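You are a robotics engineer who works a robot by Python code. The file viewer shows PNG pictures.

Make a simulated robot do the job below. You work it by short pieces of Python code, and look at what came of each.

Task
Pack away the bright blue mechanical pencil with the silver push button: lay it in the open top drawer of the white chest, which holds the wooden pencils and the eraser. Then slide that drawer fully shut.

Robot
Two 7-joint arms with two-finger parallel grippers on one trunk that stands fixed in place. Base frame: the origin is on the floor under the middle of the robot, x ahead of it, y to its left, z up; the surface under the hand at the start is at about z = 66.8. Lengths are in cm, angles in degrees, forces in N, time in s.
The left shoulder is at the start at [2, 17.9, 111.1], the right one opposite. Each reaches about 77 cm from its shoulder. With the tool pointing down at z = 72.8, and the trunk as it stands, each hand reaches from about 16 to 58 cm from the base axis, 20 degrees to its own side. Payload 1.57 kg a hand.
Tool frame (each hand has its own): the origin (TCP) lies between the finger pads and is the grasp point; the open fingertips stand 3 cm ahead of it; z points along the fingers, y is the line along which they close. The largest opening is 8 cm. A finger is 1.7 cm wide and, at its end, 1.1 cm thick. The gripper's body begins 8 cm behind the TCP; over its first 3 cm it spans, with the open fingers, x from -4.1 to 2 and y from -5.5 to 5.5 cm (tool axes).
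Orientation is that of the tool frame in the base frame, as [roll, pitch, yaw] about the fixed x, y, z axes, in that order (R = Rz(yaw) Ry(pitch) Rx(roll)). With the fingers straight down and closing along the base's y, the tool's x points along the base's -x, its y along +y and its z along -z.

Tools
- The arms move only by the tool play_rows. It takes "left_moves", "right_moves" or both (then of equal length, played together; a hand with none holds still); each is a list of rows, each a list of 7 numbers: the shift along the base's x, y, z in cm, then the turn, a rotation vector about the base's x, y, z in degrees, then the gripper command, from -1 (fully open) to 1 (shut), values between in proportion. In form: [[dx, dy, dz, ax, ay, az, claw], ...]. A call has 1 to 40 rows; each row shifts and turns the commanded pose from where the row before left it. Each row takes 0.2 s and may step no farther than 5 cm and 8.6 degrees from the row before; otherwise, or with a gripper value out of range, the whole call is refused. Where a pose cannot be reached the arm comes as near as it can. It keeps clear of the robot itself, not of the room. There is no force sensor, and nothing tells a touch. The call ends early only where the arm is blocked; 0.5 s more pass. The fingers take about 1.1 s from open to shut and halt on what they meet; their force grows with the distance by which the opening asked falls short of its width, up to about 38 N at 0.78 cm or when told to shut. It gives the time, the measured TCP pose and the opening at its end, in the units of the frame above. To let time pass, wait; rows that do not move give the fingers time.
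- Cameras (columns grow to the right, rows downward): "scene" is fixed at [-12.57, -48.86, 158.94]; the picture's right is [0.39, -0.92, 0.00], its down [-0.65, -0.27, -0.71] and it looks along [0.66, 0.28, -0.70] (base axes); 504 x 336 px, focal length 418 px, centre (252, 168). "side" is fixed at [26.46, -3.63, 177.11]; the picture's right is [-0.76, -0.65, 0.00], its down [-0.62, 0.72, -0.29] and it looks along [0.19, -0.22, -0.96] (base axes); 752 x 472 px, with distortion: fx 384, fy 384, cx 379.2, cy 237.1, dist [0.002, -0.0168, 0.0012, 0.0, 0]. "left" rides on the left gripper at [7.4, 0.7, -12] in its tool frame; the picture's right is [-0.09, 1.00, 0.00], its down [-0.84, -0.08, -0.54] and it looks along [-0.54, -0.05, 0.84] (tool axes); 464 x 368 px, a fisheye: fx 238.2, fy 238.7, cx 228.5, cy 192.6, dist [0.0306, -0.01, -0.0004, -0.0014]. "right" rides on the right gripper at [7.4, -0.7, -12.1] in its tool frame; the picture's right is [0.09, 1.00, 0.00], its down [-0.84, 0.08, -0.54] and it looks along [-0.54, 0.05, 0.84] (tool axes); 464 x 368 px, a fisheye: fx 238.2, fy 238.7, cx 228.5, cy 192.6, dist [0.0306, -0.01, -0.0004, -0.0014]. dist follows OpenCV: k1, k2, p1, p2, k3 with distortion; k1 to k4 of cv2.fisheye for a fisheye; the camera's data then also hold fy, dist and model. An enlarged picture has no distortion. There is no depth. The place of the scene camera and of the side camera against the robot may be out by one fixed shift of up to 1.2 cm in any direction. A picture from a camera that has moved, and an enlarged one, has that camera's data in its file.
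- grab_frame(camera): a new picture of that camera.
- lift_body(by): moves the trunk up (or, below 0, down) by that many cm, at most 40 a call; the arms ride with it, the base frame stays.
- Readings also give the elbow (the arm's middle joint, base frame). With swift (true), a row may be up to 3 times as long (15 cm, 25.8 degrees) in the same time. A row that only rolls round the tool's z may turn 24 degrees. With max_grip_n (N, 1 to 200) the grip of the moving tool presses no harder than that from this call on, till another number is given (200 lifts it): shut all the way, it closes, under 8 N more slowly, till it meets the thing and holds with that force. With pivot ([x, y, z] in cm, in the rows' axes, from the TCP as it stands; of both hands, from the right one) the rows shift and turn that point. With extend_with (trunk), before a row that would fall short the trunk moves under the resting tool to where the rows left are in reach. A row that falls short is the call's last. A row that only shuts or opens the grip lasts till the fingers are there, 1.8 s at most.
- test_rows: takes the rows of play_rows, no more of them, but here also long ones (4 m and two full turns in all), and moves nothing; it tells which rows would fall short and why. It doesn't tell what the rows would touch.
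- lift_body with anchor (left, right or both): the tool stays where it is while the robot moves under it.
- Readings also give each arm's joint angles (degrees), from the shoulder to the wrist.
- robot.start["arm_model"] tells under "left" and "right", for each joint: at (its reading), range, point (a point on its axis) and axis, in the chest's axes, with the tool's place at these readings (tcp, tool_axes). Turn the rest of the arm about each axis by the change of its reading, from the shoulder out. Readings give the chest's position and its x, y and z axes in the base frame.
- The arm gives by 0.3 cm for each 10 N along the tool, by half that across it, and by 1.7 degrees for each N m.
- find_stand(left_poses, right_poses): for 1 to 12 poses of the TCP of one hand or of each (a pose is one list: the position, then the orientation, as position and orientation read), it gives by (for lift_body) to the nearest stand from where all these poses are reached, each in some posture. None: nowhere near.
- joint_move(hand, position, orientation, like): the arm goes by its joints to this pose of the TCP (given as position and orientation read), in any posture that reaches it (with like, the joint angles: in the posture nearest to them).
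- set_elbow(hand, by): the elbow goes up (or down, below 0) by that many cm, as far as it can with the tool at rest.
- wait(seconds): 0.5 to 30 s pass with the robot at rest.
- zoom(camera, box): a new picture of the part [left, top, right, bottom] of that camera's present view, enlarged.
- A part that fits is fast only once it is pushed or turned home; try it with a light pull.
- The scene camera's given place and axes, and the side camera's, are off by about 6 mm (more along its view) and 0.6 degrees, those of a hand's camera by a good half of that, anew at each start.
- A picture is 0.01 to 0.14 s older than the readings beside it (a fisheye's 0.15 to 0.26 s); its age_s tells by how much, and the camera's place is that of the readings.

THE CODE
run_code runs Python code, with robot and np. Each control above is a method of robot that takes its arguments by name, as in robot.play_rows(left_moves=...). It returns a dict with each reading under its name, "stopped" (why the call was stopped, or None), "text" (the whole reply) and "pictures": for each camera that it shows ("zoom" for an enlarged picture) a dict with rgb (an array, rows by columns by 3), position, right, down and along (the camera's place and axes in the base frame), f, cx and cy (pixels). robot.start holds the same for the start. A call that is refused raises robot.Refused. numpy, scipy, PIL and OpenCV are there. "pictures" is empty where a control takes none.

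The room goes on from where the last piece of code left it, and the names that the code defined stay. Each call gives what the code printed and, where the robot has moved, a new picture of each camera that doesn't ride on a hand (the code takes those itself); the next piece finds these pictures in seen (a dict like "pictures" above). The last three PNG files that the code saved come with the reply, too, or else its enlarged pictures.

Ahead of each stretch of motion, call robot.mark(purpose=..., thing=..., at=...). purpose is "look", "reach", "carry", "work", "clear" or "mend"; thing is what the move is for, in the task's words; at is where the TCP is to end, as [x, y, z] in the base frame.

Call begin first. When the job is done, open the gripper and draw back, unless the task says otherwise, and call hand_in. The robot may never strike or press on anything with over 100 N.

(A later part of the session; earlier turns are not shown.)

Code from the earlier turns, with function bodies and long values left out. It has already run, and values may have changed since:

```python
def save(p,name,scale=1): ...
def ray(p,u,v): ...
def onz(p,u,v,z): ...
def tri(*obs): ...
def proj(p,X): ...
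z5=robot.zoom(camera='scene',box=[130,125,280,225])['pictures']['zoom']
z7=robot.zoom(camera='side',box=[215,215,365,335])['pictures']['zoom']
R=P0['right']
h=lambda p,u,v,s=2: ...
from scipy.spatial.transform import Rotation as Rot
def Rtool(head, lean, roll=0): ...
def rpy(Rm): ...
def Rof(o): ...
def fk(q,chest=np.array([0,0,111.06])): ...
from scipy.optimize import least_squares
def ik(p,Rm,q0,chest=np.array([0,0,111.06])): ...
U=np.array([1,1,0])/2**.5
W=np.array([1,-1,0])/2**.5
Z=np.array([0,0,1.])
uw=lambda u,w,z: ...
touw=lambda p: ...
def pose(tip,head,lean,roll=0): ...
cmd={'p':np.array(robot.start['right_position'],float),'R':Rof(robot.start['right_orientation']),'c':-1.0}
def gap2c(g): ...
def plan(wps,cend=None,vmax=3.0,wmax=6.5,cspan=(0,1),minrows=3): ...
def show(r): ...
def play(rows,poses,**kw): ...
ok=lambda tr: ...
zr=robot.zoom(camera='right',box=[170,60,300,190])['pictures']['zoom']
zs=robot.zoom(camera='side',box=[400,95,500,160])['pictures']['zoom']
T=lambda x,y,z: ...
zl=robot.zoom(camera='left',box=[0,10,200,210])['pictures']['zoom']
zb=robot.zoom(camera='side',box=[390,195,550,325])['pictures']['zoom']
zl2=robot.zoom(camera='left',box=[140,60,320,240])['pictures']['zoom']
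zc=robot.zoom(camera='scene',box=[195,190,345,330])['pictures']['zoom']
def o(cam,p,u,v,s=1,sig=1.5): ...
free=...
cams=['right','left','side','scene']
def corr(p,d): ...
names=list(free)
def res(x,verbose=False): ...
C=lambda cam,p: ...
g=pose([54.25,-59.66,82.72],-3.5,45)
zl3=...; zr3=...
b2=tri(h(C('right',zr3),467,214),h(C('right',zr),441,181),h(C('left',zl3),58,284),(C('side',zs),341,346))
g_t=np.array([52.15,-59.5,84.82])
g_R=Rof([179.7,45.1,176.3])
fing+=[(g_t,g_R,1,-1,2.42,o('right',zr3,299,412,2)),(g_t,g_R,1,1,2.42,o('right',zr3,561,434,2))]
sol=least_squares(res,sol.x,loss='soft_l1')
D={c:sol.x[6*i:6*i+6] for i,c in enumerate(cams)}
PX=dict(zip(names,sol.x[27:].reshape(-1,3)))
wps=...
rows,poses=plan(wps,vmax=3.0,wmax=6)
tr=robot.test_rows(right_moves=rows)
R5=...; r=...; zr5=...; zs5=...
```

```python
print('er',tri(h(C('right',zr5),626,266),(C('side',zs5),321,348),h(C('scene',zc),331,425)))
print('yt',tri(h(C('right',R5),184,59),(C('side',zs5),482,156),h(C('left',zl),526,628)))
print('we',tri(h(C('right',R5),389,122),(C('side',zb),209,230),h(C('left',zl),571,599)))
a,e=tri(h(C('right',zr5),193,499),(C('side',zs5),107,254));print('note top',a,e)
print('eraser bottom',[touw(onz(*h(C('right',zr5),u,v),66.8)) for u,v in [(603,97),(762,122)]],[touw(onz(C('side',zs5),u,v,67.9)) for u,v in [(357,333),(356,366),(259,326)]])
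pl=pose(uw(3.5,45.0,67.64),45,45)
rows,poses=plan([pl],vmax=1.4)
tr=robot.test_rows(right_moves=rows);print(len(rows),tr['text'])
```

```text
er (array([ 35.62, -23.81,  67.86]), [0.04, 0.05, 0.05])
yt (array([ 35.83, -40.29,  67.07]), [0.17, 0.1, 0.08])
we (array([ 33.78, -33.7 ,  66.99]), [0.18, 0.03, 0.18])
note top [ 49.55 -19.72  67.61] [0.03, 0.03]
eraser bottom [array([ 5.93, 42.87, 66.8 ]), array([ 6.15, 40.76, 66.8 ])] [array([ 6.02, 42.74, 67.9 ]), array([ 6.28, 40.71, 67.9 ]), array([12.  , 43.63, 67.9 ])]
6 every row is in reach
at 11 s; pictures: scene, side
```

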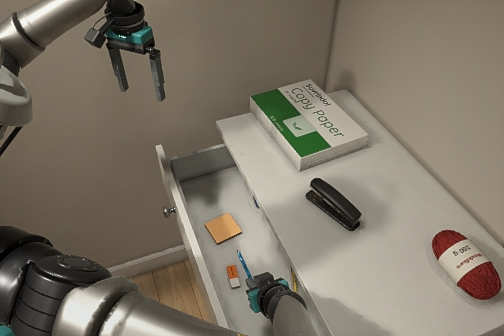

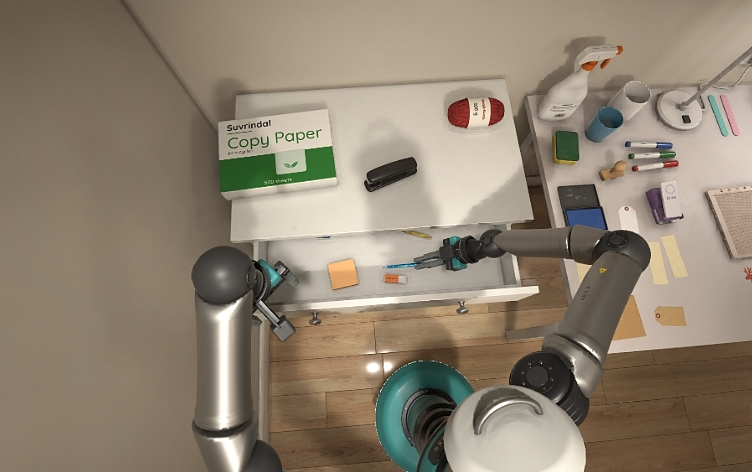

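```python
pl=pose(uw(3.5,45.3,67.62),45,45)
rows,poses=plan([pl],vmax=1.3)
tr=robot.test_rows(right_moves=rows);print(len(rows),tr['text'])
if ok(tr):
    robot.mark(purpose='carry',thing='bright blue mechanical pencil',at=[float(k) for k in pl[0]])
    r=play(rows,poses)
    zr6=robot.zoom(camera='right',box=[170,100,300,230])['pictures']['zoom'];save(zr6,'zr6.png',2)
    zs6=robot.zoom(camera='side',box=[340,205,480,305])['pictures']['zoom'];save(zs6,'zs6.png')
```

```text
7 every row is in reach
stopped None t 12.4 tcp [ 32.95 -31.09  69.72] tip [ 34.46 -29.58  67.61] tip uw [ 3.45 45.29 67.61] ori [-180.0, 45.3, -135.1] gap 0.76
 err [-0.06 -0.03 -0.02] [ 0.21 -0.21 -0.1 ] q [26.2, 81.7, -77.3, 97.9, 165.0, -14.5, -110.5] elbow [5.64, -46.39, 105.27] chest [-0.02, 0.02, 111.05]
at 12 s; pictures: scene, side, zr6.png, zs6.png
```

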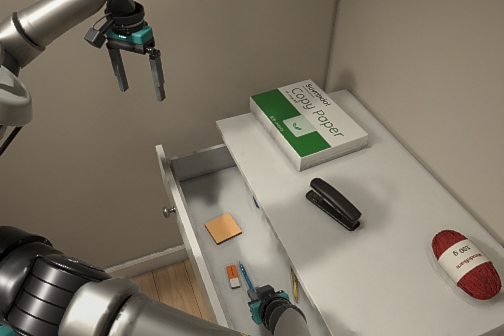

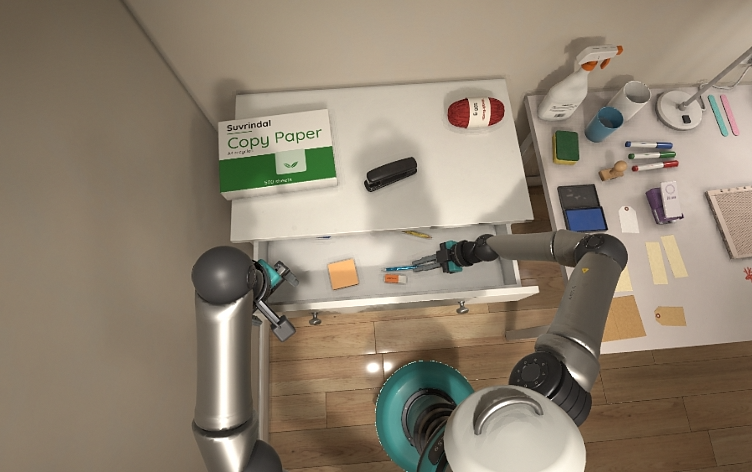

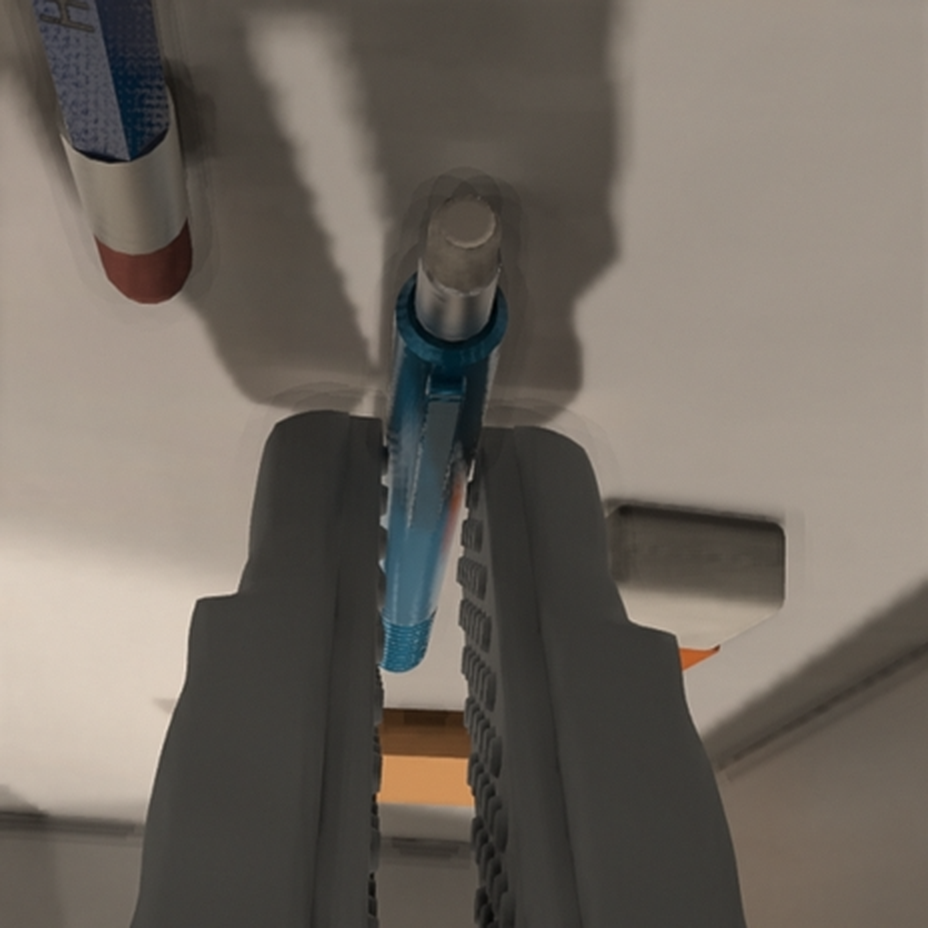

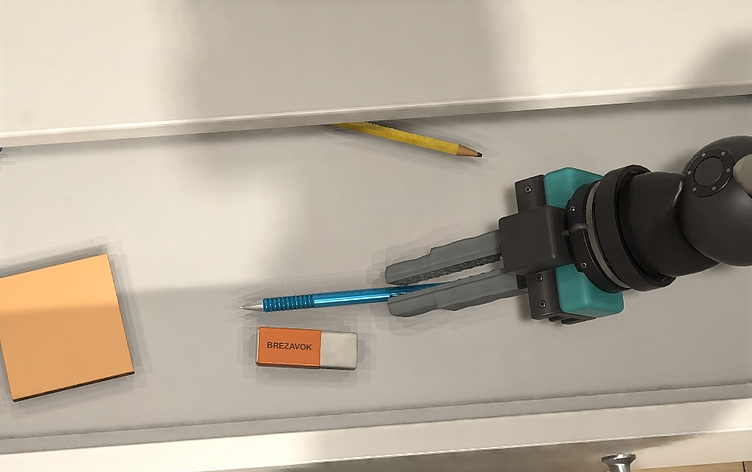

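```python
print('front corner L top outer',tri(h(C('scene',z5),129,104,1.5),h(C('right',R),788,519)), 'inner?',)
for z in (78.5,79,79.5):
    print(z,'outer',[touw(onz(C(c,p),u,v,z)) for c,p,u,v in [('side',zb,626,352),('side',zb,0,400),('side',z7,750,350),('side',z7,300,380),('scene',z5,129/1.5,104/1.5),('left',zl2,200/2,190/2*0+143/2)]][:5])
    print(z,'inner',[touw(onz(C(c,p),u,v,z)) for c,p,u,v in [('side',zb,622,330),('side',zb,0,377),('side',z7,750,325),('scene',z5,158/1.5,98/1.5),('left',zl2,613/2,490/2),('left',zl2,0,0)]][:5])
for up,hd,ln in [(6,-45,30),(2,-45,25),(6,-30,30),(10,-45,25)]:
    wps=[pose(uw(3.0,45.2,73),45,45),pose(uw(3,44,81),42,42),pose(uw(up*.5+1.5,37,84),5,33),pose(uw(up,30.8,81),hd+12,ln),pose(uw(up,31,74.5),hd,ln)]
    rows,poses=plan(wps,vmax=3,wmax=7)
    tr=robot.test_rows(right_moves=rows+[list(W*22.)+[0,0,0,1]]);print(up,hd,ln,len(rows),tr['text'])
    q=np.array(r['right_joint angles']);
    for i,ps in enumerate(poses+[(poses[-1][0]+W*k,poses[-1][1]) for k in (5,10,15,22)]):
        q,e=ik(*ps,q)
        if i%4==0 or i>=len(poses)-1: print('  ',q.round(0),round(e,2),fk(q)[2][3].round(0))
```

```text
front corner L top outer (array([62.14, 13.35, 77.61]), [0.49, 0.49]) inner?
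78.5 outer [array([-27.05,  33.81,  78.5 ]), array([17.86, 33.8 , 78.5 ]), array([13.02, 33.73, 78.5 ]), array([42.27, 34.  , 78.5 ]), array([51.83, 34.02, 78.5 ])]
78.5 inner [array([-27.08,  35.4 ,  78.5 ]), array([17.75, 35.42, 78.5 ]), array([12.89, 35.35, 78.5 ]), array([51.71, 35.69, 78.5 ]), array([45.85, 35.81, 78.5 ])]
79 outer [array([-26.83,  33.75,  79.  ]), array([17.85, 33.74, 79.  ]), array([13.03, 33.66, 79.  ]), array([42.14, 33.94, 79.  ]), array([51.24, 33.97, 79.  ])]
79 inner [array([-26.86,  35.33,  79.  ]), array([17.74, 35.35, 79.  ]), array([12.9 , 35.28, 79.  ]), array([51.13, 35.64, 79.  ]), array([45.66, 35.7 , 79.  ])]
79.5 outer [array([-26.61,  33.69,  79.5 ]), array([17.84, 33.67, 79.5 ]), array([13.05, 33.6 , 79.5 ]), array([42.01, 33.88, 79.5 ]), array([50.65, 33.92, 79.5 ])]
79.5 inner [array([-26.64,  35.26,  79.5 ]), array([17.73, 35.27, 79.5 ]), array([12.92, 35.21, 79.5 ]), array([50.54, 35.58, 79.5 ]), array([45.47, 35.6 , 79.5 ])]
6 -45 30 20 right hand would fall short: row 9, 10, 11, 12, 13, 14, 15, 16, 17, 18, 19, 20, 21 (row 9: joint 4 at its end (1 is at the shoulder); short by 0.3 cm and 1.0 degrees; another posture of the arm reaches the last pose; with extend_with the robot looks for a place from which the rows are in reach)
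   [  28.   83.  -79.  100.  162.  -14. -106.] 0.0 [  5. -47. 106.]
   [ 21. 102. -61. 121. 132. -14. -64.] 0.0 [  2. -47. 115.]
   [-23. 133. -29. 144. 152.  23. -47.] 0.45 [ 11. -40. 127.]
   [-42. 147. -15. 144. 164.  36. -17.] 8.54 [ 20. -34. 127.]
   [-62. 147.  -9. 144. 164.  55.   6.] 14.25 [ 25. -34. 120.]
   [-66. 147. -10. 144. 164.  57.  16.] 14.45 [ 25. -34. 118.]
   [-66. 147. -12. 144. 164.  62.  16.] 12.8 [ 25. -34. 118.]
   [-61. 147. -14. 138. 164.  51.  17.] 11.95 [ 24. -34. 120.]
   [-58. 147. -14. 128. 164.  39.  19.] 11.06 [ 24. -34. 121.]
   [-58. 147. -12. 112. 164.  22.  21.] 9.61 [ 24. -34. 121.]
2 -45 25 20 right hand would fall short: row 9, 10, 11, 12, 13, 14, 15, 16, 17, 18, 19, 20, 21 (row 9: joint 4 at its end (1 is at the shoulder); short by 0.5 cm and 2.0 degrees; another posture of the arm reaches the last pose; with extend_with the robot looks for a place from which the rows are in reach)
   [  28.   83.  -79.  100.  162.  -14. -106.] 0.0 [  5. -47. 106.]
   [ 21. 102. -60. 121. 131. -14. -64.] 0.0 [  2. -47. 115.]
   [-19. 131. -33. 144. 149.  22. -48.] 0.71 [ 10. -41. 127.]
   [-38. 147. -19. 144. 164.  31. -17.] 8.37 [ 19. -35. 128.]
   [-53. 147. -16. 144. 164.  41.   8.] 12.58 [ 23. -34. 123.]
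   [-66. 147. -13. 144. 164.  53.  18.] 11.79 [ 25. -34. 118.]
   [-63. 147. -16. 144. 164.  55.  17.] 10.1 [ 25. -34. 119.]
   [-57. 147. -18. 138. 164.  45.  18.] 9.29 [ 24. -35. 122.]
   [-55. 147. -18. 128. 164.  32.  20.] 8.45 [ 23. -35. 123.]
   [-56. 147. -16. 112. 164.  17.  22.] 7.02 [ 23. -34. 122.]
6 -30 30 18 right hand would fall short: row 10, 11, 12, 13, 14, 15, 16, 17, 18, 19 (row 10: joint 4 at its end (1 is at the shoulder); short by 1.8 cm and 8.0 degrees; another posture of the arm reaches the last pose; with extend_with the robot looks for a place from which the rows are in reach)
   [  28.   83.  -79.  100.  162.  -14. -106.] 0.0 [  5. -47. 106.]
   [ 21. 102. -61. 120. 132. -15. -65.] 0.0 [  2. -47. 115.]
   [-22. 132. -30. 144. 151.  23. -48.] 0.01 [ 11. -40. 127.]
   [-45. 147. -13. 144. 164.  38. -17.] 8.96 [ 21. -34. 126.]
   [-66. 147.  -8. 144. 164.  58.   1.] 11.43 [ 25. -34. 118.]
   [-66. 147.  -8. 144. 164.  57.   2.] 11.56 [ 25. -34. 118.]
   [-66. 147. -10. 144. 164.  62.   2.] 9.56 [ 25. -34. 118.]
   [-62. 147. -11. 138. 164.  54.   3.] 8.65 [ 25. -34. 120.]
   [-59. 147. -12. 129. 164.  41.   5.] 7.73 [ 24. -34. 121.]
   [-58. 147. -11. 114. 164.  26.   8.] 6.28 [ 24. -34. 121.]
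10 -45 25 20 right hand would fall short: row 9, 10, 11, 12, 13, 14, 15, 16, 17, 18, 19, 20, 21 (row 9: joint 4 at its end (1 is at the shoulder); short by 0.4 cm and 1.0 degrees; another posture of the arm reaches the last pose; with extend_with the robot looks for a place from which the rows are in reach)
   [  28.   83.  -79.  100.  162.  -14. -106.] 0.0 [  5. -47. 106.]
   [ 21. 102. -61. 121. 132. -14. -64.] 0.0 [  2. -47. 115.]
   [-26. 134. -25. 144. 155.  25. -47.] 0.55 [ 13. -40. 127.]
   [-42. 147. -12. 144. 164.  35. -15.] 8.7 [ 20. -34. 127.]
   [-53. 147.  -8. 144. 164.  42.   9.] 14.85 [ 23. -34. 123.]
   [-66. 147.  -6. 144. 164.  54.  18.] 15.38 [ 25. -34. 118.]
   [-62. 147.  -8. 139. 164.  48.  18.] 14.3 [ 25. -34. 120.]
   [-58. 147.  -9. 130. 164.  35.  21.] 13.27 [ 24. -34. 121.]
   [-57. 147.  -8. 119. 164.  23.  22.] 12.15 [ 24. -34. 122.]
   [-60. 147.  -6. 103. 164.   8.  24.] 10.44 [ 24. -34. 121.]
at 12 s; pictures: scene, side
```

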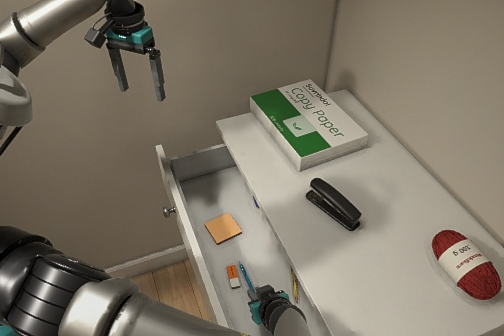

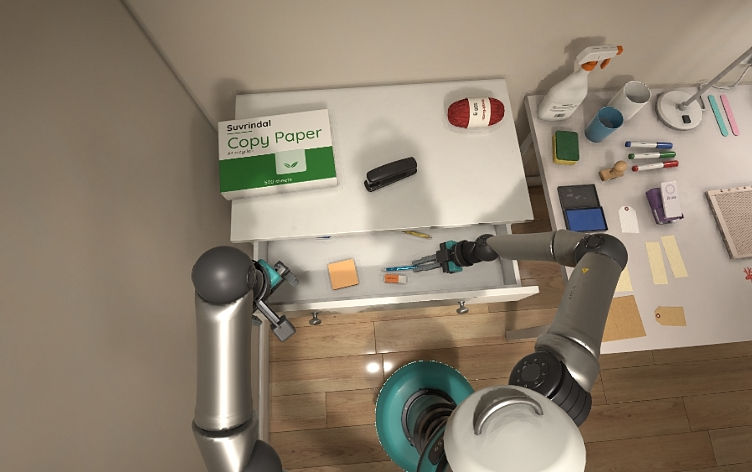

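```python
def dirpose(tip,head,a_u,a_w):
    # tool leaning by a_u toward +u and a_w toward +w; head = yaw of the hand
    z=U*np.tan(np.radians(a_u))+W*np.tan(np.radians(a_w))-Z;z/=np.linalg.norm(z)
    ax=np.cross(-Z,z);n=np.linalg.norm(ax)
    Rt=Rot.from_rotvec(ax/n*np.arcsin(n)).as_matrix() if n>1e-9 else np.eye(3)
    Rm=Rt@Rtool(head,0);return np.array(tip,float)-3*Rm[:,2],Rm
cands={}
for up,hd,aw0,aw1 in [(12,-45,12,28),(12,-45,20,25),(12,-20,15,28),(15,-45,15,28)]:
    wps=[dirpose(uw(3.2,45.2,72),45,44,0),dirpose(uw(4.5,44,80.5),38,28,0),dirpose(uw(up*.5+2.5,36.5,83),5,12,4),dirpose(uw(up-1,31.2,80.5),hd+18,3,aw0-4),dirpose(uw(up,31.5,74.5),hd,0,aw0)]
    rows,poses=plan(wps,vmax=3,wmax=7)
    end=dirpose(uw(up,53,74.5),hd,0,aw1)
    last=list(end[0]-poses[-1][0])+list(Rot.from_matrix(end[1]@poses[-1][1].T).as_rotvec(degrees=True))+[1]
    tr=robot.test_rows(right_moves=rows+[last]);print(up,hd,aw0,aw1,len(rows),tr['text'])
    cands[(up,hd,aw0)]=wps
    q=np.array(r['right_joint angles']);
    for i,ps in enumerate(poses+[dirpose(uw(up,31.5+21.5*k,74.5),hd,0,aw0+(aw1-aw0)*k) for k in (.25,.5,.75,1)]):
        q,e=ik(*ps,q)
        if i%4==0 or i>=len(poses)-1: print('  ',q.round(0),round(e,2),fk(q)[2][3].round(0))
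```

```text
12 -45 12 28 20 every row is in reach
   [  29.   83.  -79.  100.  161.  -14. -106.] 0.0 [  5. -47. 106.]
   [ 37.  95. -65. 121.  93. -34. -20.] 0.0 [  3. -47. 112.]
   [ 46.  82. -57. 133.  75. -69.  29.] 0.0 [  8. -46. 108.]
   [ 52.  62. -59. 138.  67. -94.  75.] 0.0 [ 15. -42. 102.]
   [  49.   47.  -65.  135.   57. -107.  109.] 0.0 [ 19. -37.  98.]
   [  44.   43.  -69.  129.   46. -106.  119.] 0.0 [ 19. -36.  95.]
   [  46.   47.  -69.  124.   44. -102.  113.] 0.0 [ 18. -37.  97.]
   [ 48.  50. -69. 118.  42. -97. 107.] 0.0 [ 18. -38.  98.]
   [ 49.  51. -69. 111.  40. -92. 101.] 0.0 [ 18. -39.  99.]
   [ 51.  52. -69. 103.  37. -87.  95.] 0.0 [ 18. -39.  99.]
12 -45 20 25 20 every row is in reach
   [  29.   83.  -79.  100.  161.  -14. -106.] 0.0 [  5. -47. 106.]
   [ 37.  95. -64. 121.  92. -34. -20.] 0.0 [  3. -47. 112.]
   [ 47.  81. -57. 132.  76. -70.  30.] 0.0 [  8. -46. 107.]
   [ 51.  61. -60. 140.  63. -96.  78.] 0.0 [ 16. -42. 102.]
   [  48.   43.  -68.  138.   48. -115.  112.] 0.0 [ 20. -36.  96.]
   [  43.   39.  -73.  130.   36. -112.  122.] 0.0 [ 19. -34.  94.]
   [  45.   45.  -71.  126.   37. -105.  115.] 0.0 [ 19. -37.  96.]
   [ 47.  49. -69. 119.  39. -99. 108.] 0.0 [ 18. -38.  97.]
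   [ 49.  51. -68. 111.  40. -93. 100.] 0.0 [ 18. -39.  98.]
   [ 51.  52. -67. 102.  41. -87.  92.] 0.0 [ 18. -39.  99.]
12 -20 15 28 17 every row is in reach
   [  29.   83.  -79.  100.  161.  -14. -106.] 0.0 [  5. -47. 106.]
   [ 37.  94. -64. 121.  92. -36. -19.] 0.0 [  3. -47. 112.]
   [ 46.  81. -56. 132.  76. -70.  33.] 0.0 [  8. -46. 108.]
   [  53.   49.  -67.  138.   59. -106.   80.] 0.0 [ 19. -38.  99.]
   [  46.   42.  -73.  130.   43. -107.   97.] 0.0 [ 19. -35.  95.]
   [  48.   47.  -72.  125.   43. -102.   90.] 0.0 [ 19. -37.  97.]
   [ 50.  50. -72. 119.  41. -97.  84.] 0.0 [ 18. -38.  98.]
   [ 52.  52. -72. 112.  40. -92.  77.] 0.0 [ 18. -39.  99.]
   [ 53.  52. -72. 103.  38. -86.  71.] 0.0 [ 19. -39. 100.]
15 -45 15 28 20 every row is in reach
   [  29.   83.  -79.  100.  161.  -14. -106.] 0.0 [  5. -47. 106.]
   [ 37.  95. -65. 121.  93. -34. -20.] 0.0 [  3. -47. 112.]
   [ 47.  80. -57. 131.  75. -71.  30.] 0.0 [  9. -46. 107.]
   [ 53.  57. -61. 136.  64. -97.  77.] 0.0 [ 17. -41. 101.]
   [  51.   40.  -67.  131.   54. -111.  110.] 0.0 [ 21. -35.  97.]
   [  46.   36.  -71.  124.   43. -108.  120.] 0.0 [ 21. -33.  94.]
   [  48.   41.  -70.  119.   42. -104.  113.] 0.0 [ 20. -35.  96.]
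   [ 50.  44. -70. 113.  40. -99. 107.] 0.0 [ 20. -36.  97.]
   [ 52.  46. -70. 106.  39. -94. 101.] 0.0 [ 20. -37.  98.]
   [ 54.  46. -70.  98.  37. -88.  95.] 0.0 [ 20. -37.  99.]
at 12 s; pictures: scene, side
```

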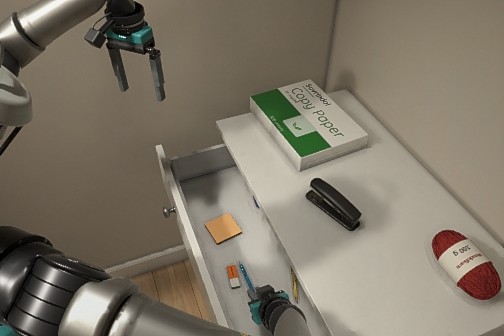

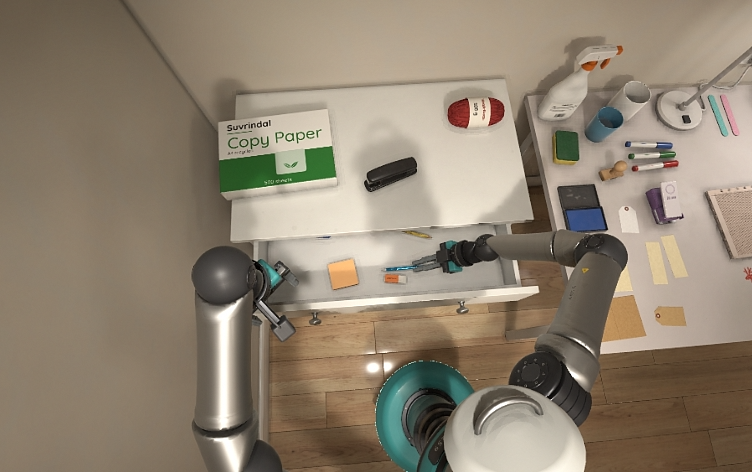

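```python
robot.mark(purpose='clear',thing='bright blue mechanical pencil',at=[float(k) for k in cmd['p']])
r=play([[0,0,0,0,0,0,gap2c(2.3)]],[(cmd['p'],cmd['R'])])
zr7=robot.zoom(camera='right',box=[170,100,300,230])['pictures']['zoom'];save(zr7,'zr7.png',1)
if r['right_finger_gap']>2.0:
    up,hd,aw0=12.3,-45,15
    wps=[dirpose(uw(3.2,45.3,72),45,44,0),dirpose(uw(4.5,44,80.5),38,28,0),dirpose(uw(8.5,36.5,83),5,12,4),dirpose(uw(up-1,31.2,80.5),hd+18,3,aw0-4),dirpose(uw(up,31.6,74.5),hd,0,aw0)]
    rows,poses=plan(wps,cend=1.0,cspan=(.35,.75),vmax=3,wmax=7)
    print([tuple(touw(p_+3*R_[:,2]).round(1).tolist()) for p_,R_ in poses])
    tr=robot.test_rows(right_moves=rows);print(tr['text'])
    if ok(tr):
        robot.mark(purpose='reach',thing='top drawer of the white chest',at=[float(k) for k in wps[-1][0]])
        r=play(rows,poses)
        R8=robot.grab_frame(camera='right')['pictures']['right'];save(R8,'r8.png',2)
        zs8=robot.zoom(camera='side',box=[300,195,560,345])['pictures']['zoom'];save(zs8,'zs8.png')
```

```text
stopped None t 12.9 tcp [ 32.95 -31.09  69.72] tip [ 34.46 -29.58  67.61] tip uw [ 3.45 45.29 67.61] ori [-180.0, 45.3, -135.1] gap 2.27
 err [-0.06 -0.03 -0.02] [ 0.21 -0.21 -0.1 ] q [26.1, 81.7, -77.2, 97.9, 165.0, -14.6, -110.5] elbow [5.71, -46.29, 105.23] chest [-0.02, 0.02, 111.05]
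[(3.4, 45.3, 68.6), (3.2, 45.3, 70.4), (3.2, 45.3, 73.3), (3.5, 45.0, 76.4), (4.0, 44.5, 79.2), (4.6, 43.9, 80.6), (5.2, 42.9, 81.4), (5.9, 41.5, 82.0), (6.8, 39.9, 82.5), (7.6, 38.3, 82.8), (8.3, 36.8, 83.0), (9.0, 35.6, 82.9), (9.7, 34.2, 82.6), (10.4, 33.0, 82.1), (10.9, 31.9, 81.5), (11.2, 31.3, 80.7), (11.5, 31.1, 79.5), (11.9, 31.2, 77.2), (12.2, 31.4, 75.4), (12.3, 31.6, 74.5)]
every row is in reach
stopped None t 17.4 tcp [ 30.55 -13.06  77.34] tip [ 31.1  -13.62  74.44] tip uw [12.36 31.62 74.44] ori [-179.8, 15.2, 135.0] gap 0.0
 err [ 0.06  0.04 -0.06] [-0.28 -0.   -0.05] q [51.8, 42.5, -79.3, 128.6, 46.2, -103.5, 125.3] elbow [20.68, -35.57, 97.28] chest [-0.02, 0.02, 111.06]
at 17 s; pictures: scene, side, zr7.png, r8.png, zs8.png
```

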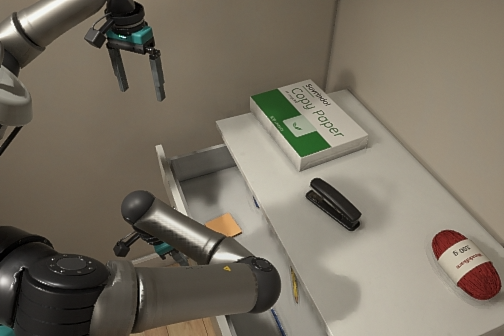

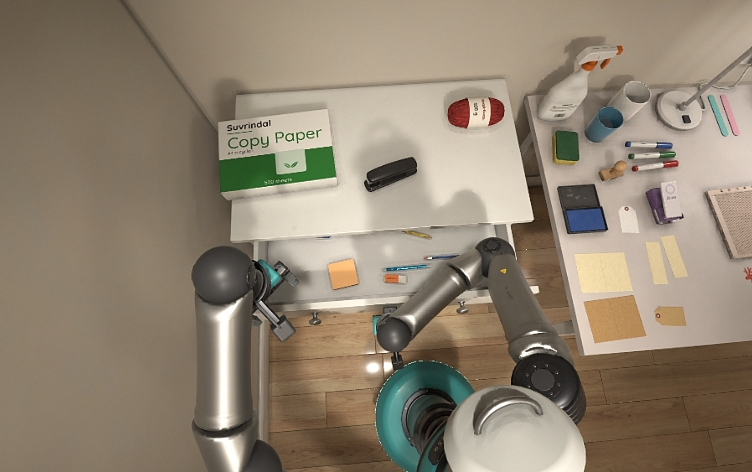

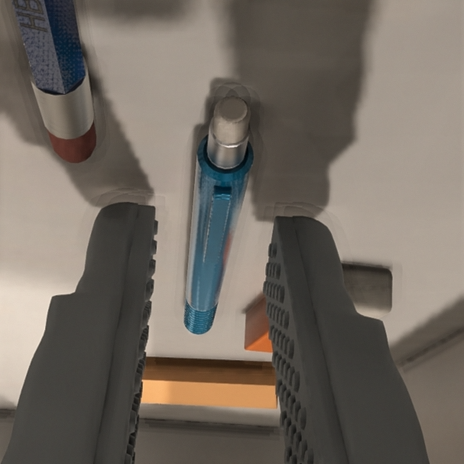

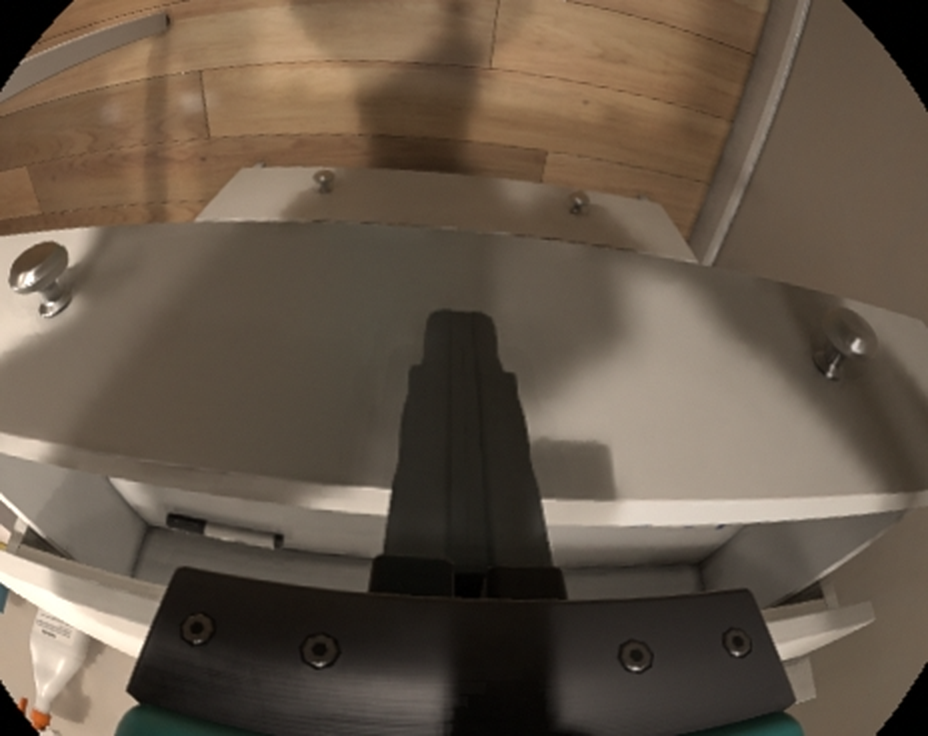

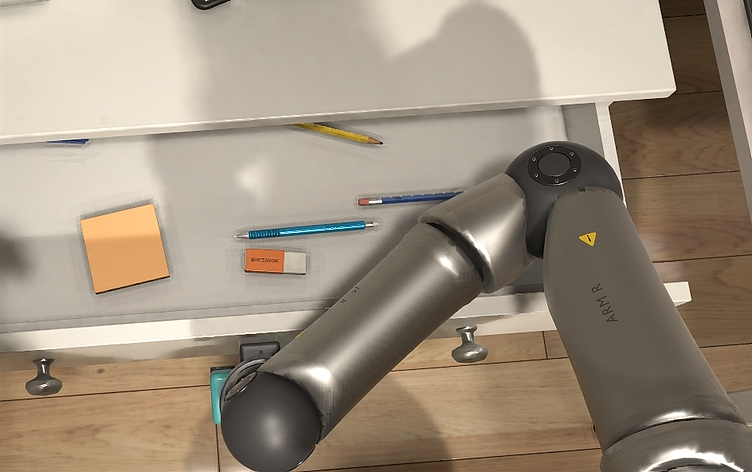

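```python
y1=robot.zoom(camera='right',box=[385,265,455,335])['pictures']['zoom'];save(y1,'y1.png',2)
y2=robot.zoom(camera='side',box=[490,205,545,245])['pictures']['zoom'];save(y2,'y2.png')
y3=robot.zoom(camera='left',box=[185,180,245,240])['pictures']['zoom'];save(y3,'y3.png',2)
```

```text
at 17 s; pictures: y1.png, y2.png, y3.png
```

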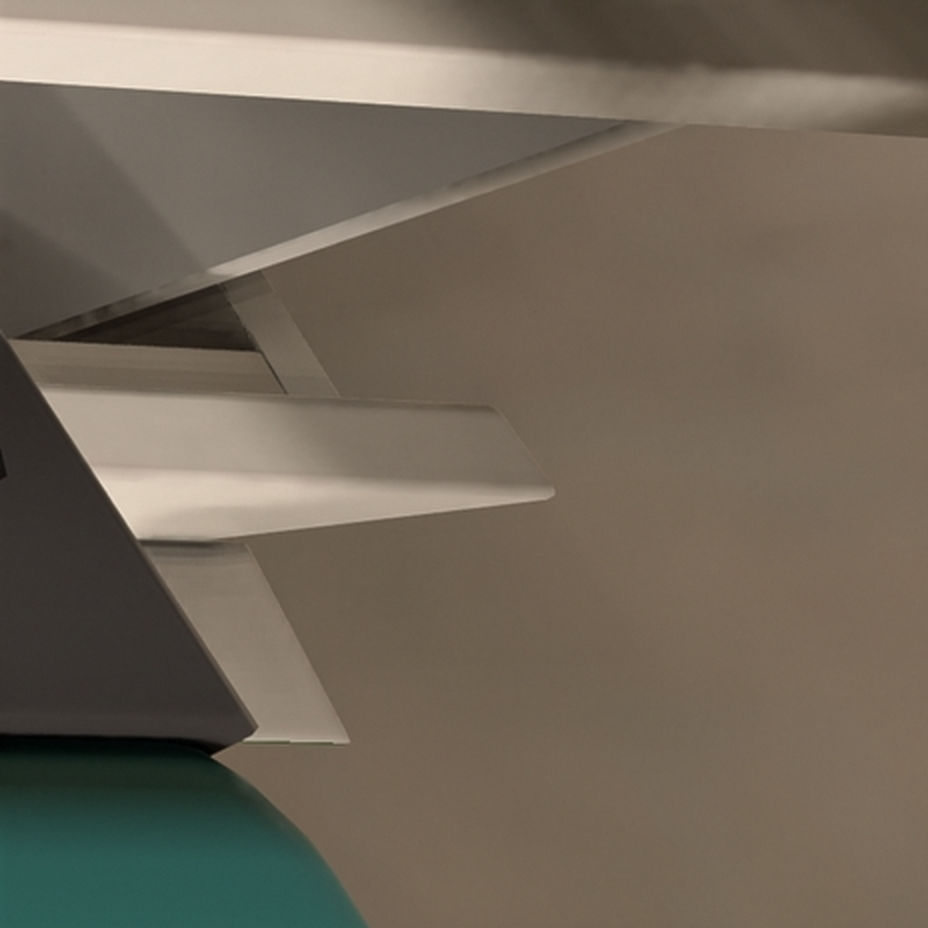

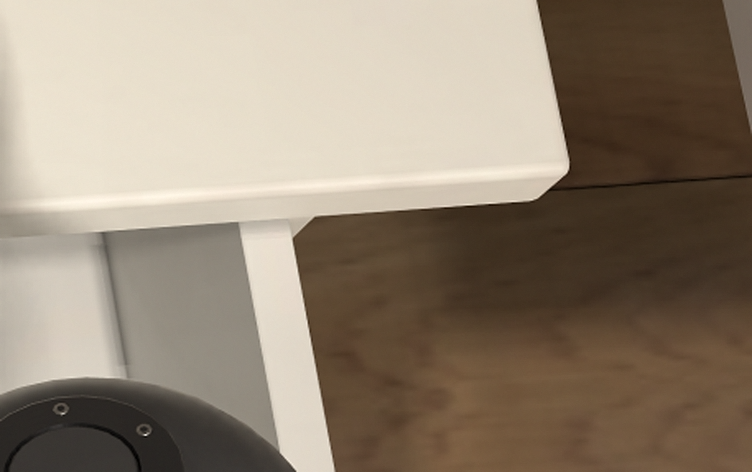

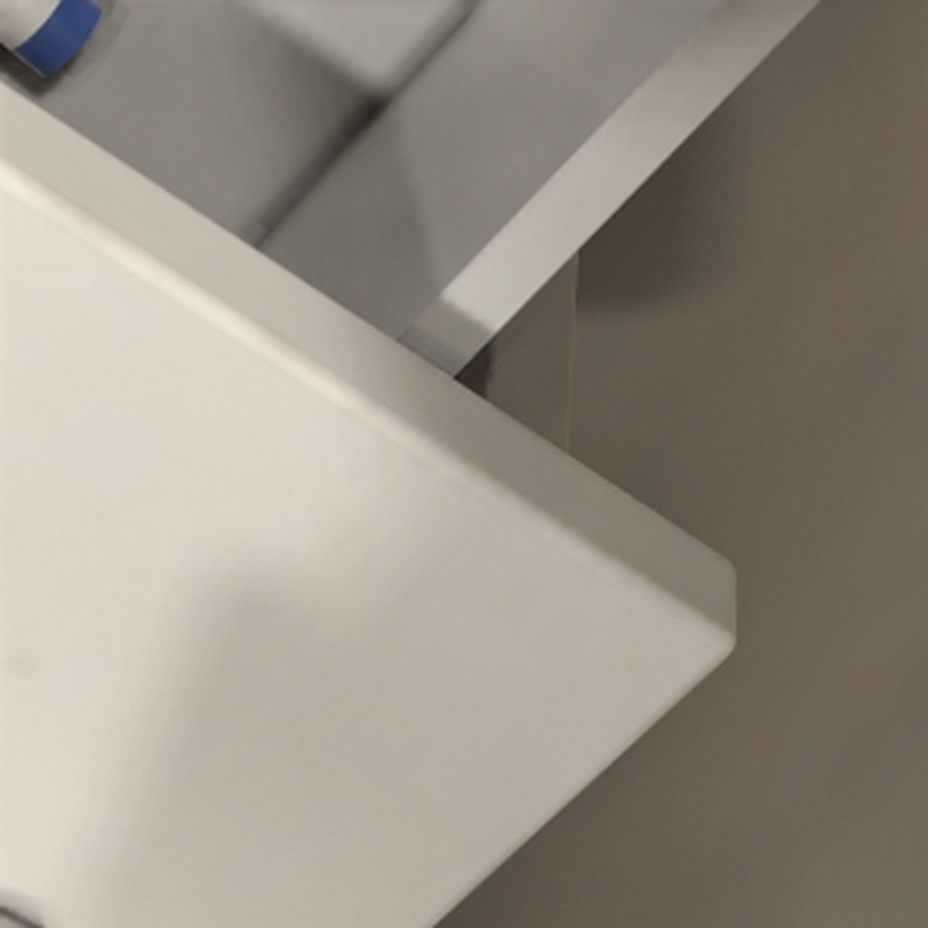

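```python
def bear(*obs):
    A=np.zeros((2,2));b=np.zeros(2)
    for p,u,v in obs:
        o_,d_=ray(p,u,v);d2=d_[:2]/np.linalg.norm(d_[:2]);M=np.eye(2)-np.outer(d2,d2);A+=M;b+=M@o_[:2]
    return touw(np.r_[np.linalg.solve(A,b),0])
cy1=C('right',y1);cy3=C('left',y3);cy2=C('side',y2)
print('carcass outer',bear(h(cy1,262,272),h(cy1,340,398),h(cy3,578,260),h(cy3,568,452)))
print('carcass inner',bear(h(cy1,222,288),h(cy1,288,394),h(cy3,488,350),h(cy3,487,395)))
print('top corner',bear(h(cy1,497,407),h(cy1,555,492),h(cy3,736,570),h(cy3,736,640)))
print('top lower corner',touw(tri(h(cy1,497,407),h(cy3,735,567))[0]),'upper',touw(tri(h(cy1,555,492),h(cy3,735,642))[0]))
c8=C('right',R8)
print('knobs',touw(tri(h(c8,40,267),(C('side',zb),349,419),h(C('left',zl),492,326))[0]),touw(tri(h(c8,848,333),(C('side',z7),475,420),h(C('left',zl2),443,172))[0]))
for z in (78.5,79,79.5): print(z,[touw(onz(*h(c8,u,v),z)) for u,v in [(600,501),(600,526),(300,482)]])
for w in (33.8,):
    for u,v in [(450,229),(600,501)]:
        o_,d_=ray(*h(c8,u,v));print(touw(o_+d_*(w-o_@W)/(d_@W)))
```

```text
carcass outer [51.04 56.12  0.  ]
carcass inner [48.94 55.81  0.  ]
top corner [52.11 52.91  0.  ]
top lower corner [51.86 52.67 80.22] upper [51.77 52.63 82.19]
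knobs [-8.21 31.18 71.62] [32.05 31.26 71.63]
78.5 [array([17.77, 35.6 , 78.5 ]), array([18.49, 37.67, 78.5 ]), array([ 6.89, 35.53, 78.5 ])]
79 [array([17.38, 34.72, 79.  ]), array([18.06, 36.66, 79.  ]), array([ 7.16, 34.65, 79.  ])]
79.5 [array([17.  , 33.84, 79.5 ]), array([17.63, 35.66, 79.5 ]), array([ 7.43, 33.77, 79.5 ])]
[11.67 33.8  63.22]
[16.98 33.8  79.52]
at 17 s; pictures: none, as the robot has not moved
```

```python
def pushpose(wc,lean): # wc: w of the fingertips' leading edge
    return dirpose(uw(12.3,wc-0.82*np.cos(np.radians(lean)),74.5),-45,0,lean)
wps=[pushpose(43,23),pushpose(53.5,30)]
rows,poses=plan(wps,vmax=1.2,wmax=5)
tr=robot.test_rows(right_moves=rows);print(len(rows),tr['text'])
if ok(tr):
    robot.mark(purpose='work',thing='top drawer of the white chest',at=[float(k) for k in pushpose(54.1,30)[0]])
    r=play(rows,poses)
    print('err uw',touw(np.array(r['right_position'])-cmd['p']))
    R9=robot.grab_frame(camera='right')['pictures']['right'];save(R9,'r9.png',2)
    y4=robot.zoom(camera='left',box=[185,180,245,240])['pictures']['zoom'];save(y4,'y4.png',2)
    y5=robot.zoom(camera='side',box=[215,205,365,285])['pictures']['zoom'];save(y5,'y5.png')
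```

```text
20 every row is in reach
stopped None t 21.9 tcp [ 45.   -27.63  77.02] tip [ 46.06 -28.69  74.42] tip uw [12.28 52.86 74.42] ori [-179.9, 30.0, 135.1] gap 0.0
 err [ 0.04 -0.06 -0.08] [-0.06  0.06  0.05] q [58.3, 52.2, -80.2, 103.8, 37.6, -84.6, 101.1] elbow [19.61, -39.26, 101.27] chest [0.01, 0.06, 111.16]
err uw [-0.02  0.07 -0.08]
at 22 s; pictures: scene, side, r9.png, y4.png, y5.png
```

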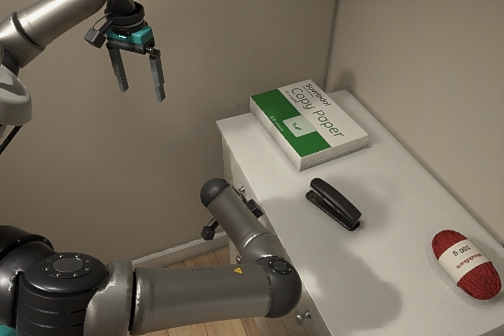

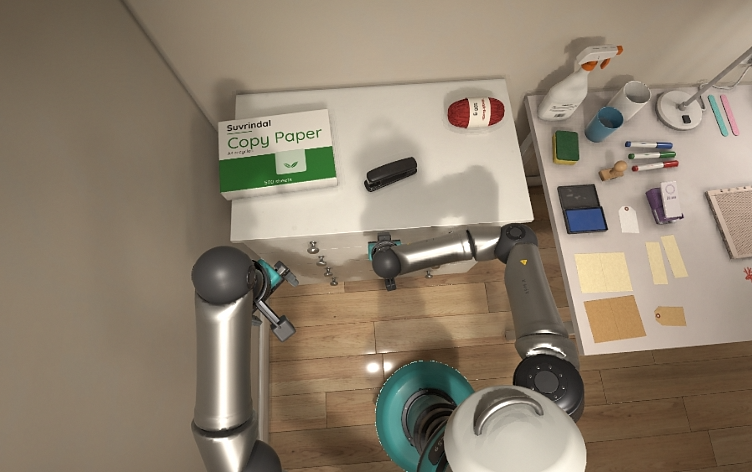

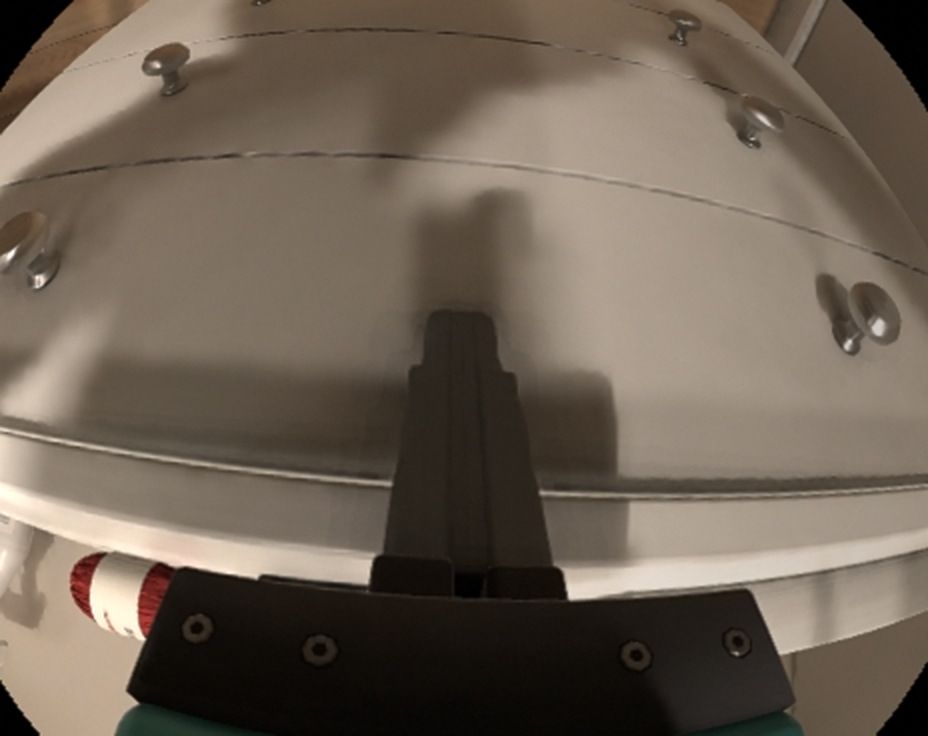

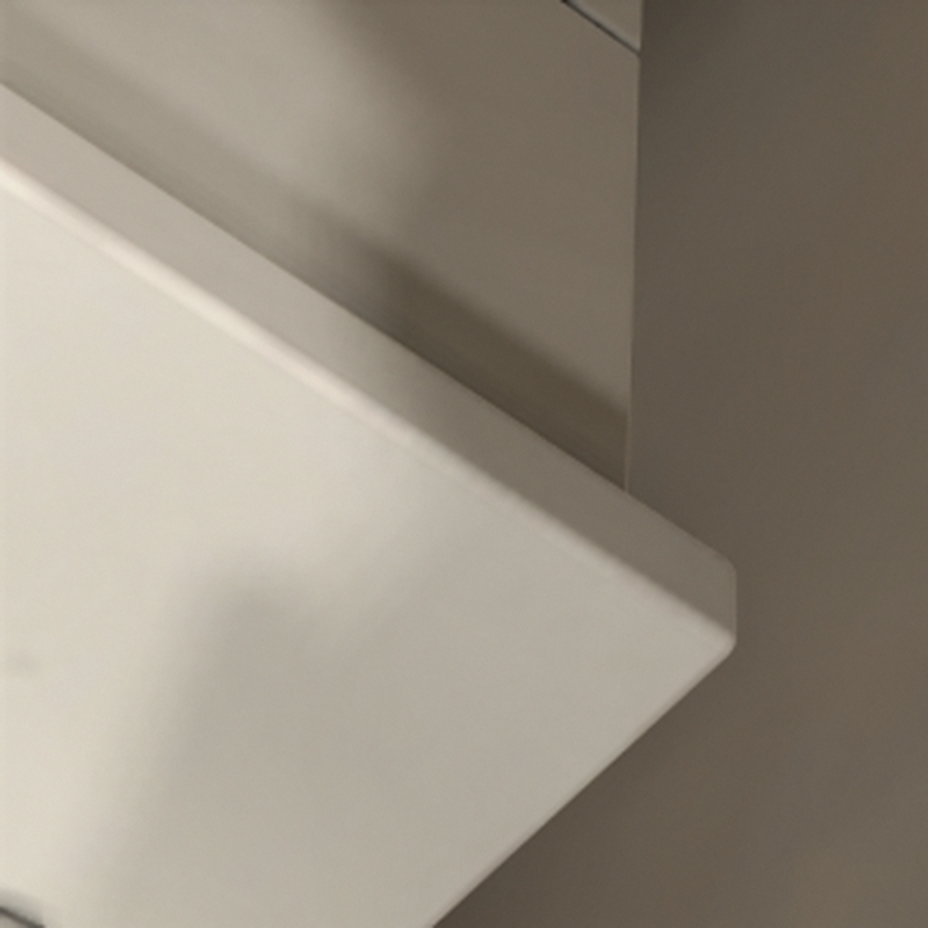

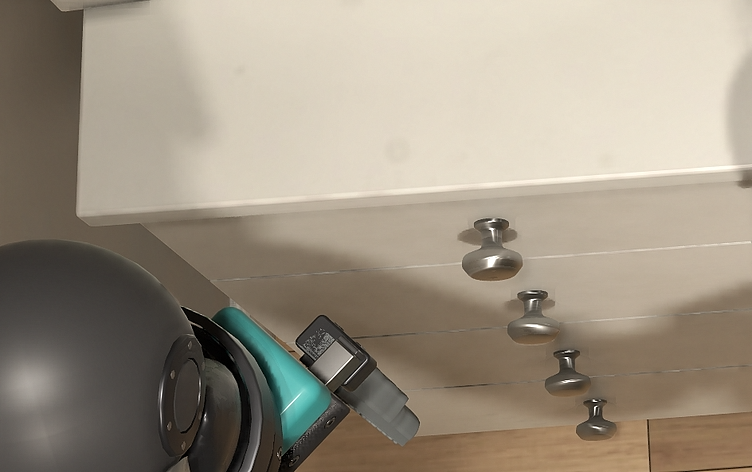

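```python
def onu(p,u,v,uu):
    o_,d_=ray(p,u,v);return touw(o_+d_*(uu-o_@U)/(d_@U))
cy5=C('side',y5)
print([onu(cy5,u,v,32.05) for u,v in [(491,223),(532,295),(566,354),(595,402)]])
print([onu(cy5,u,v,32.05) for u,v in [(492,263),(534,330),(568,384),(596,429)]])
y6=robot.zoom(camera='left',box=[200,155,245,200])['pictures']['zoom'];save(y6,'y6.png',2)
y7=robot.zoom(camera='scene',box=[205,115,275,205])['pictures']['zoom'];save(y7,'y7.png',2)
y8=robot.zoom(camera='right',box=[400,100,464,190])['pictures']['zoom'];save(y8,'y8.png',2)
c9=C('right',R9)
print('knobs',touw(tri(h(c9,848,336),(cy5,491,223))[0]),touw(tri(h(c9,749,137),(cy5,532,295))[0]),touw(tri(h(c9,678,38),(cy5,566,354))[0]))
```

```text
[array([32.05, 53.55, 71.99]), array([32.05, 53.56, 55.07]), array([32.05, 53.62, 36.73]), array([32.05, 53.91, 16.42])]
[array([32.05, 51.17, 72.02]), array([32.05, 51.3 , 54.65]), array([32.05, 51.45, 36.16]), array([32.05, 51.57, 16.54])]
knobs [32.18 53.52 71.61] [32.21 53.46 54.47] [32.15 53.36 36.37]
at 22 s; pictures: y6.png, y7.png, y8.png
```

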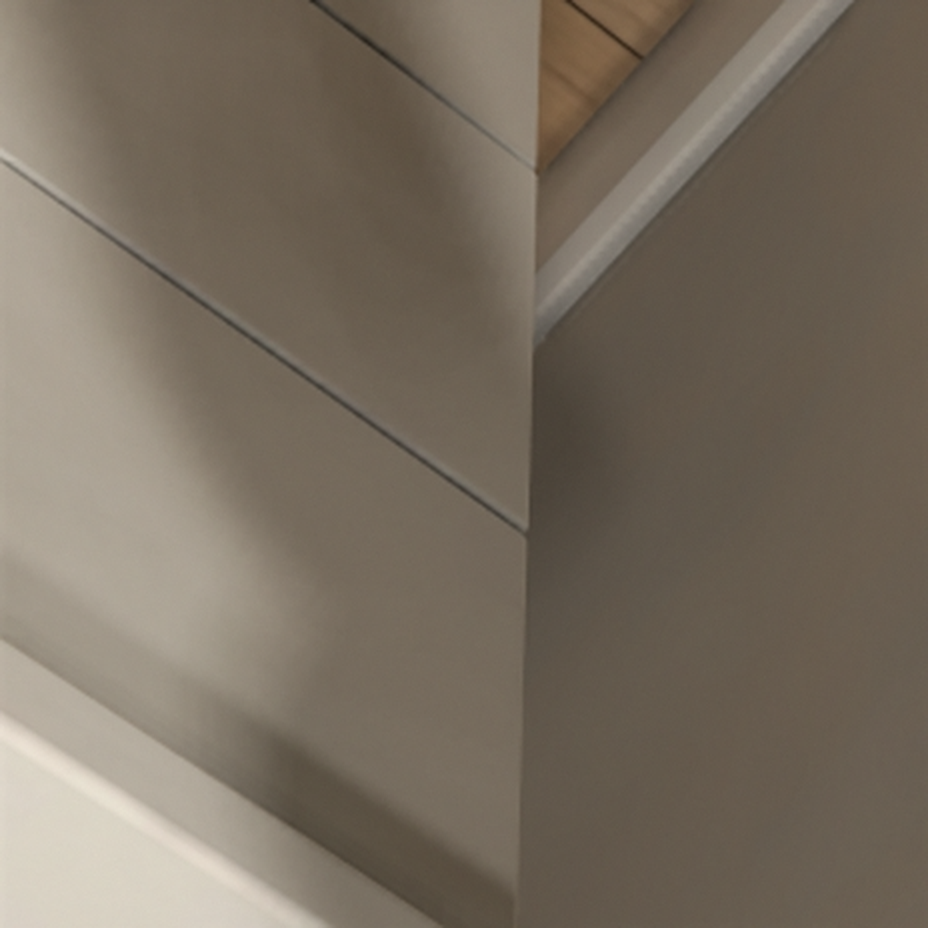

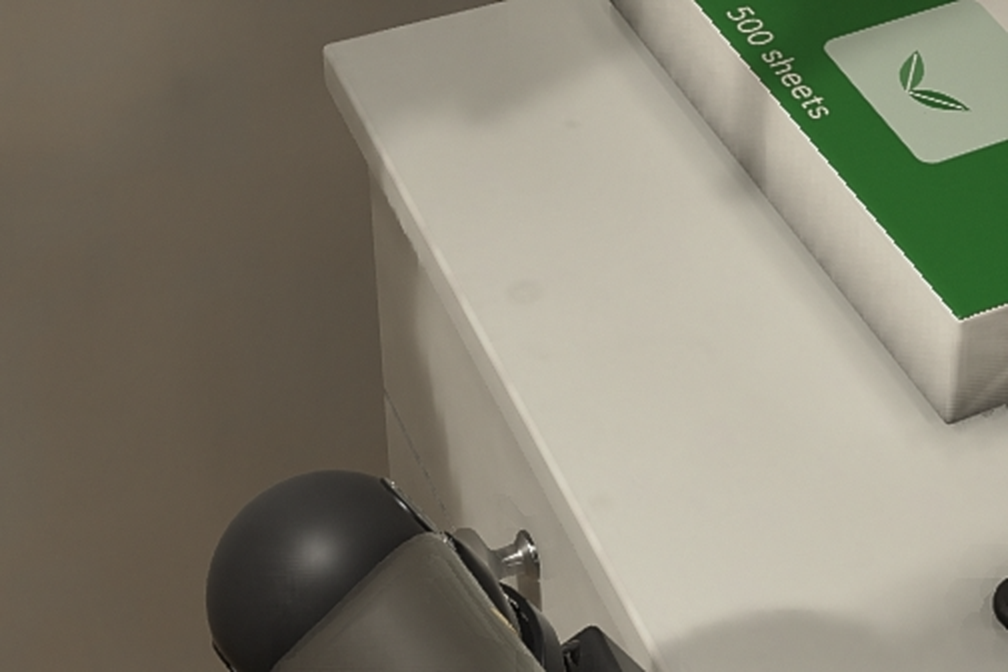

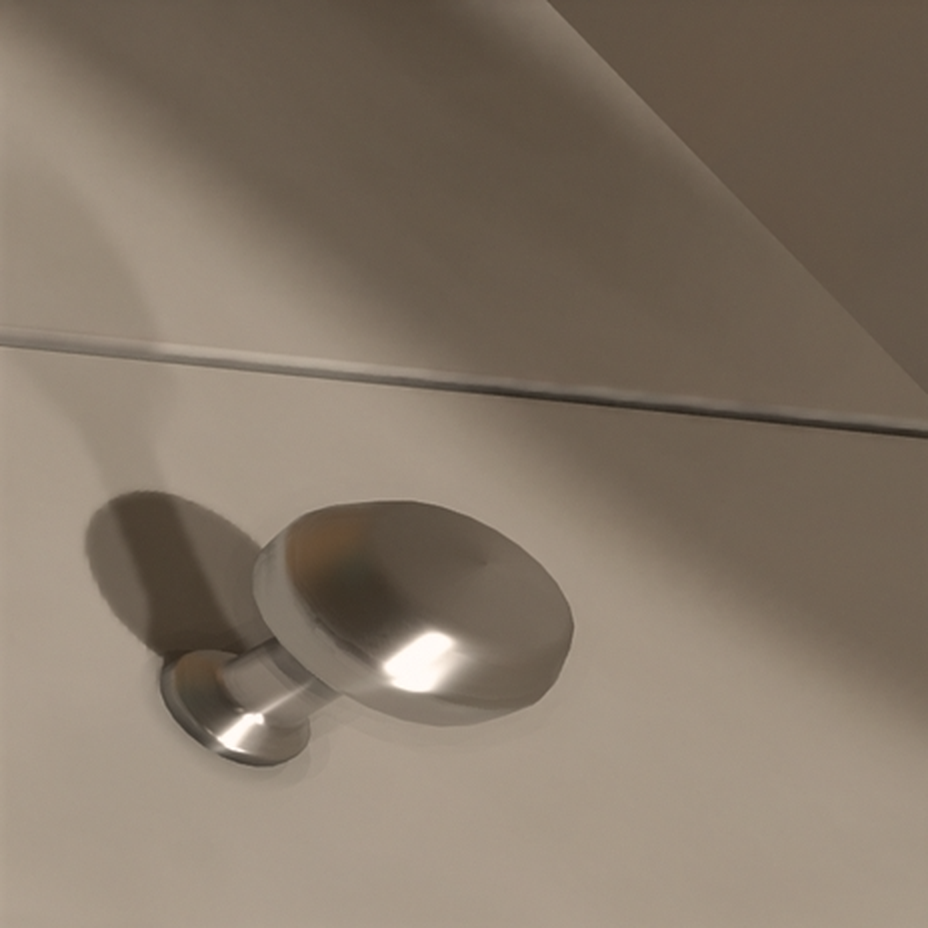

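```python
gimg=y6['rgb'].astype(float).mean(2)
pts=[]
for v in range(0,464,2):
    u0=int(270-(v/464)*12);seg=gimg[v,u0-6:u0+7];d=np.abs(np.diff(seg));k=d.argmax();lo,hi=max(k-1,0),min(k+2,len(d))
    pts.append((v,u0-6+.5+(np.arange(lo,hi)*d[lo:hi]).sum()/d[lo:hi].sum()))
pts=np.array(pts)
a=pts[(pts[:,0]>275)&(pts[:,0]<430)];b=pts[(pts[:,0]>5)&(pts[:,0]<255)]
fa=np.polyfit(*a.T,1);fb=np.polyfit(*b.T,1)
ua,ub=np.polyval(fa,266),np.polyval(fb,266);print(ua,ub,fa,fb)
cy6=C('left',y6);print(onu(cy6,ua,266,50.7),onu(cy6,ub,266,50.7))
```

```text
263.05304899207414 263.921960347796 [-2.54095112e-02  2.69811979e+02] [-2.16072660e-02  2.69669493e+02]
[50.7  53.88 63.48] [50.7  53.83 63.56]
at 22 s; pictures: none, as the robot has not moved
```

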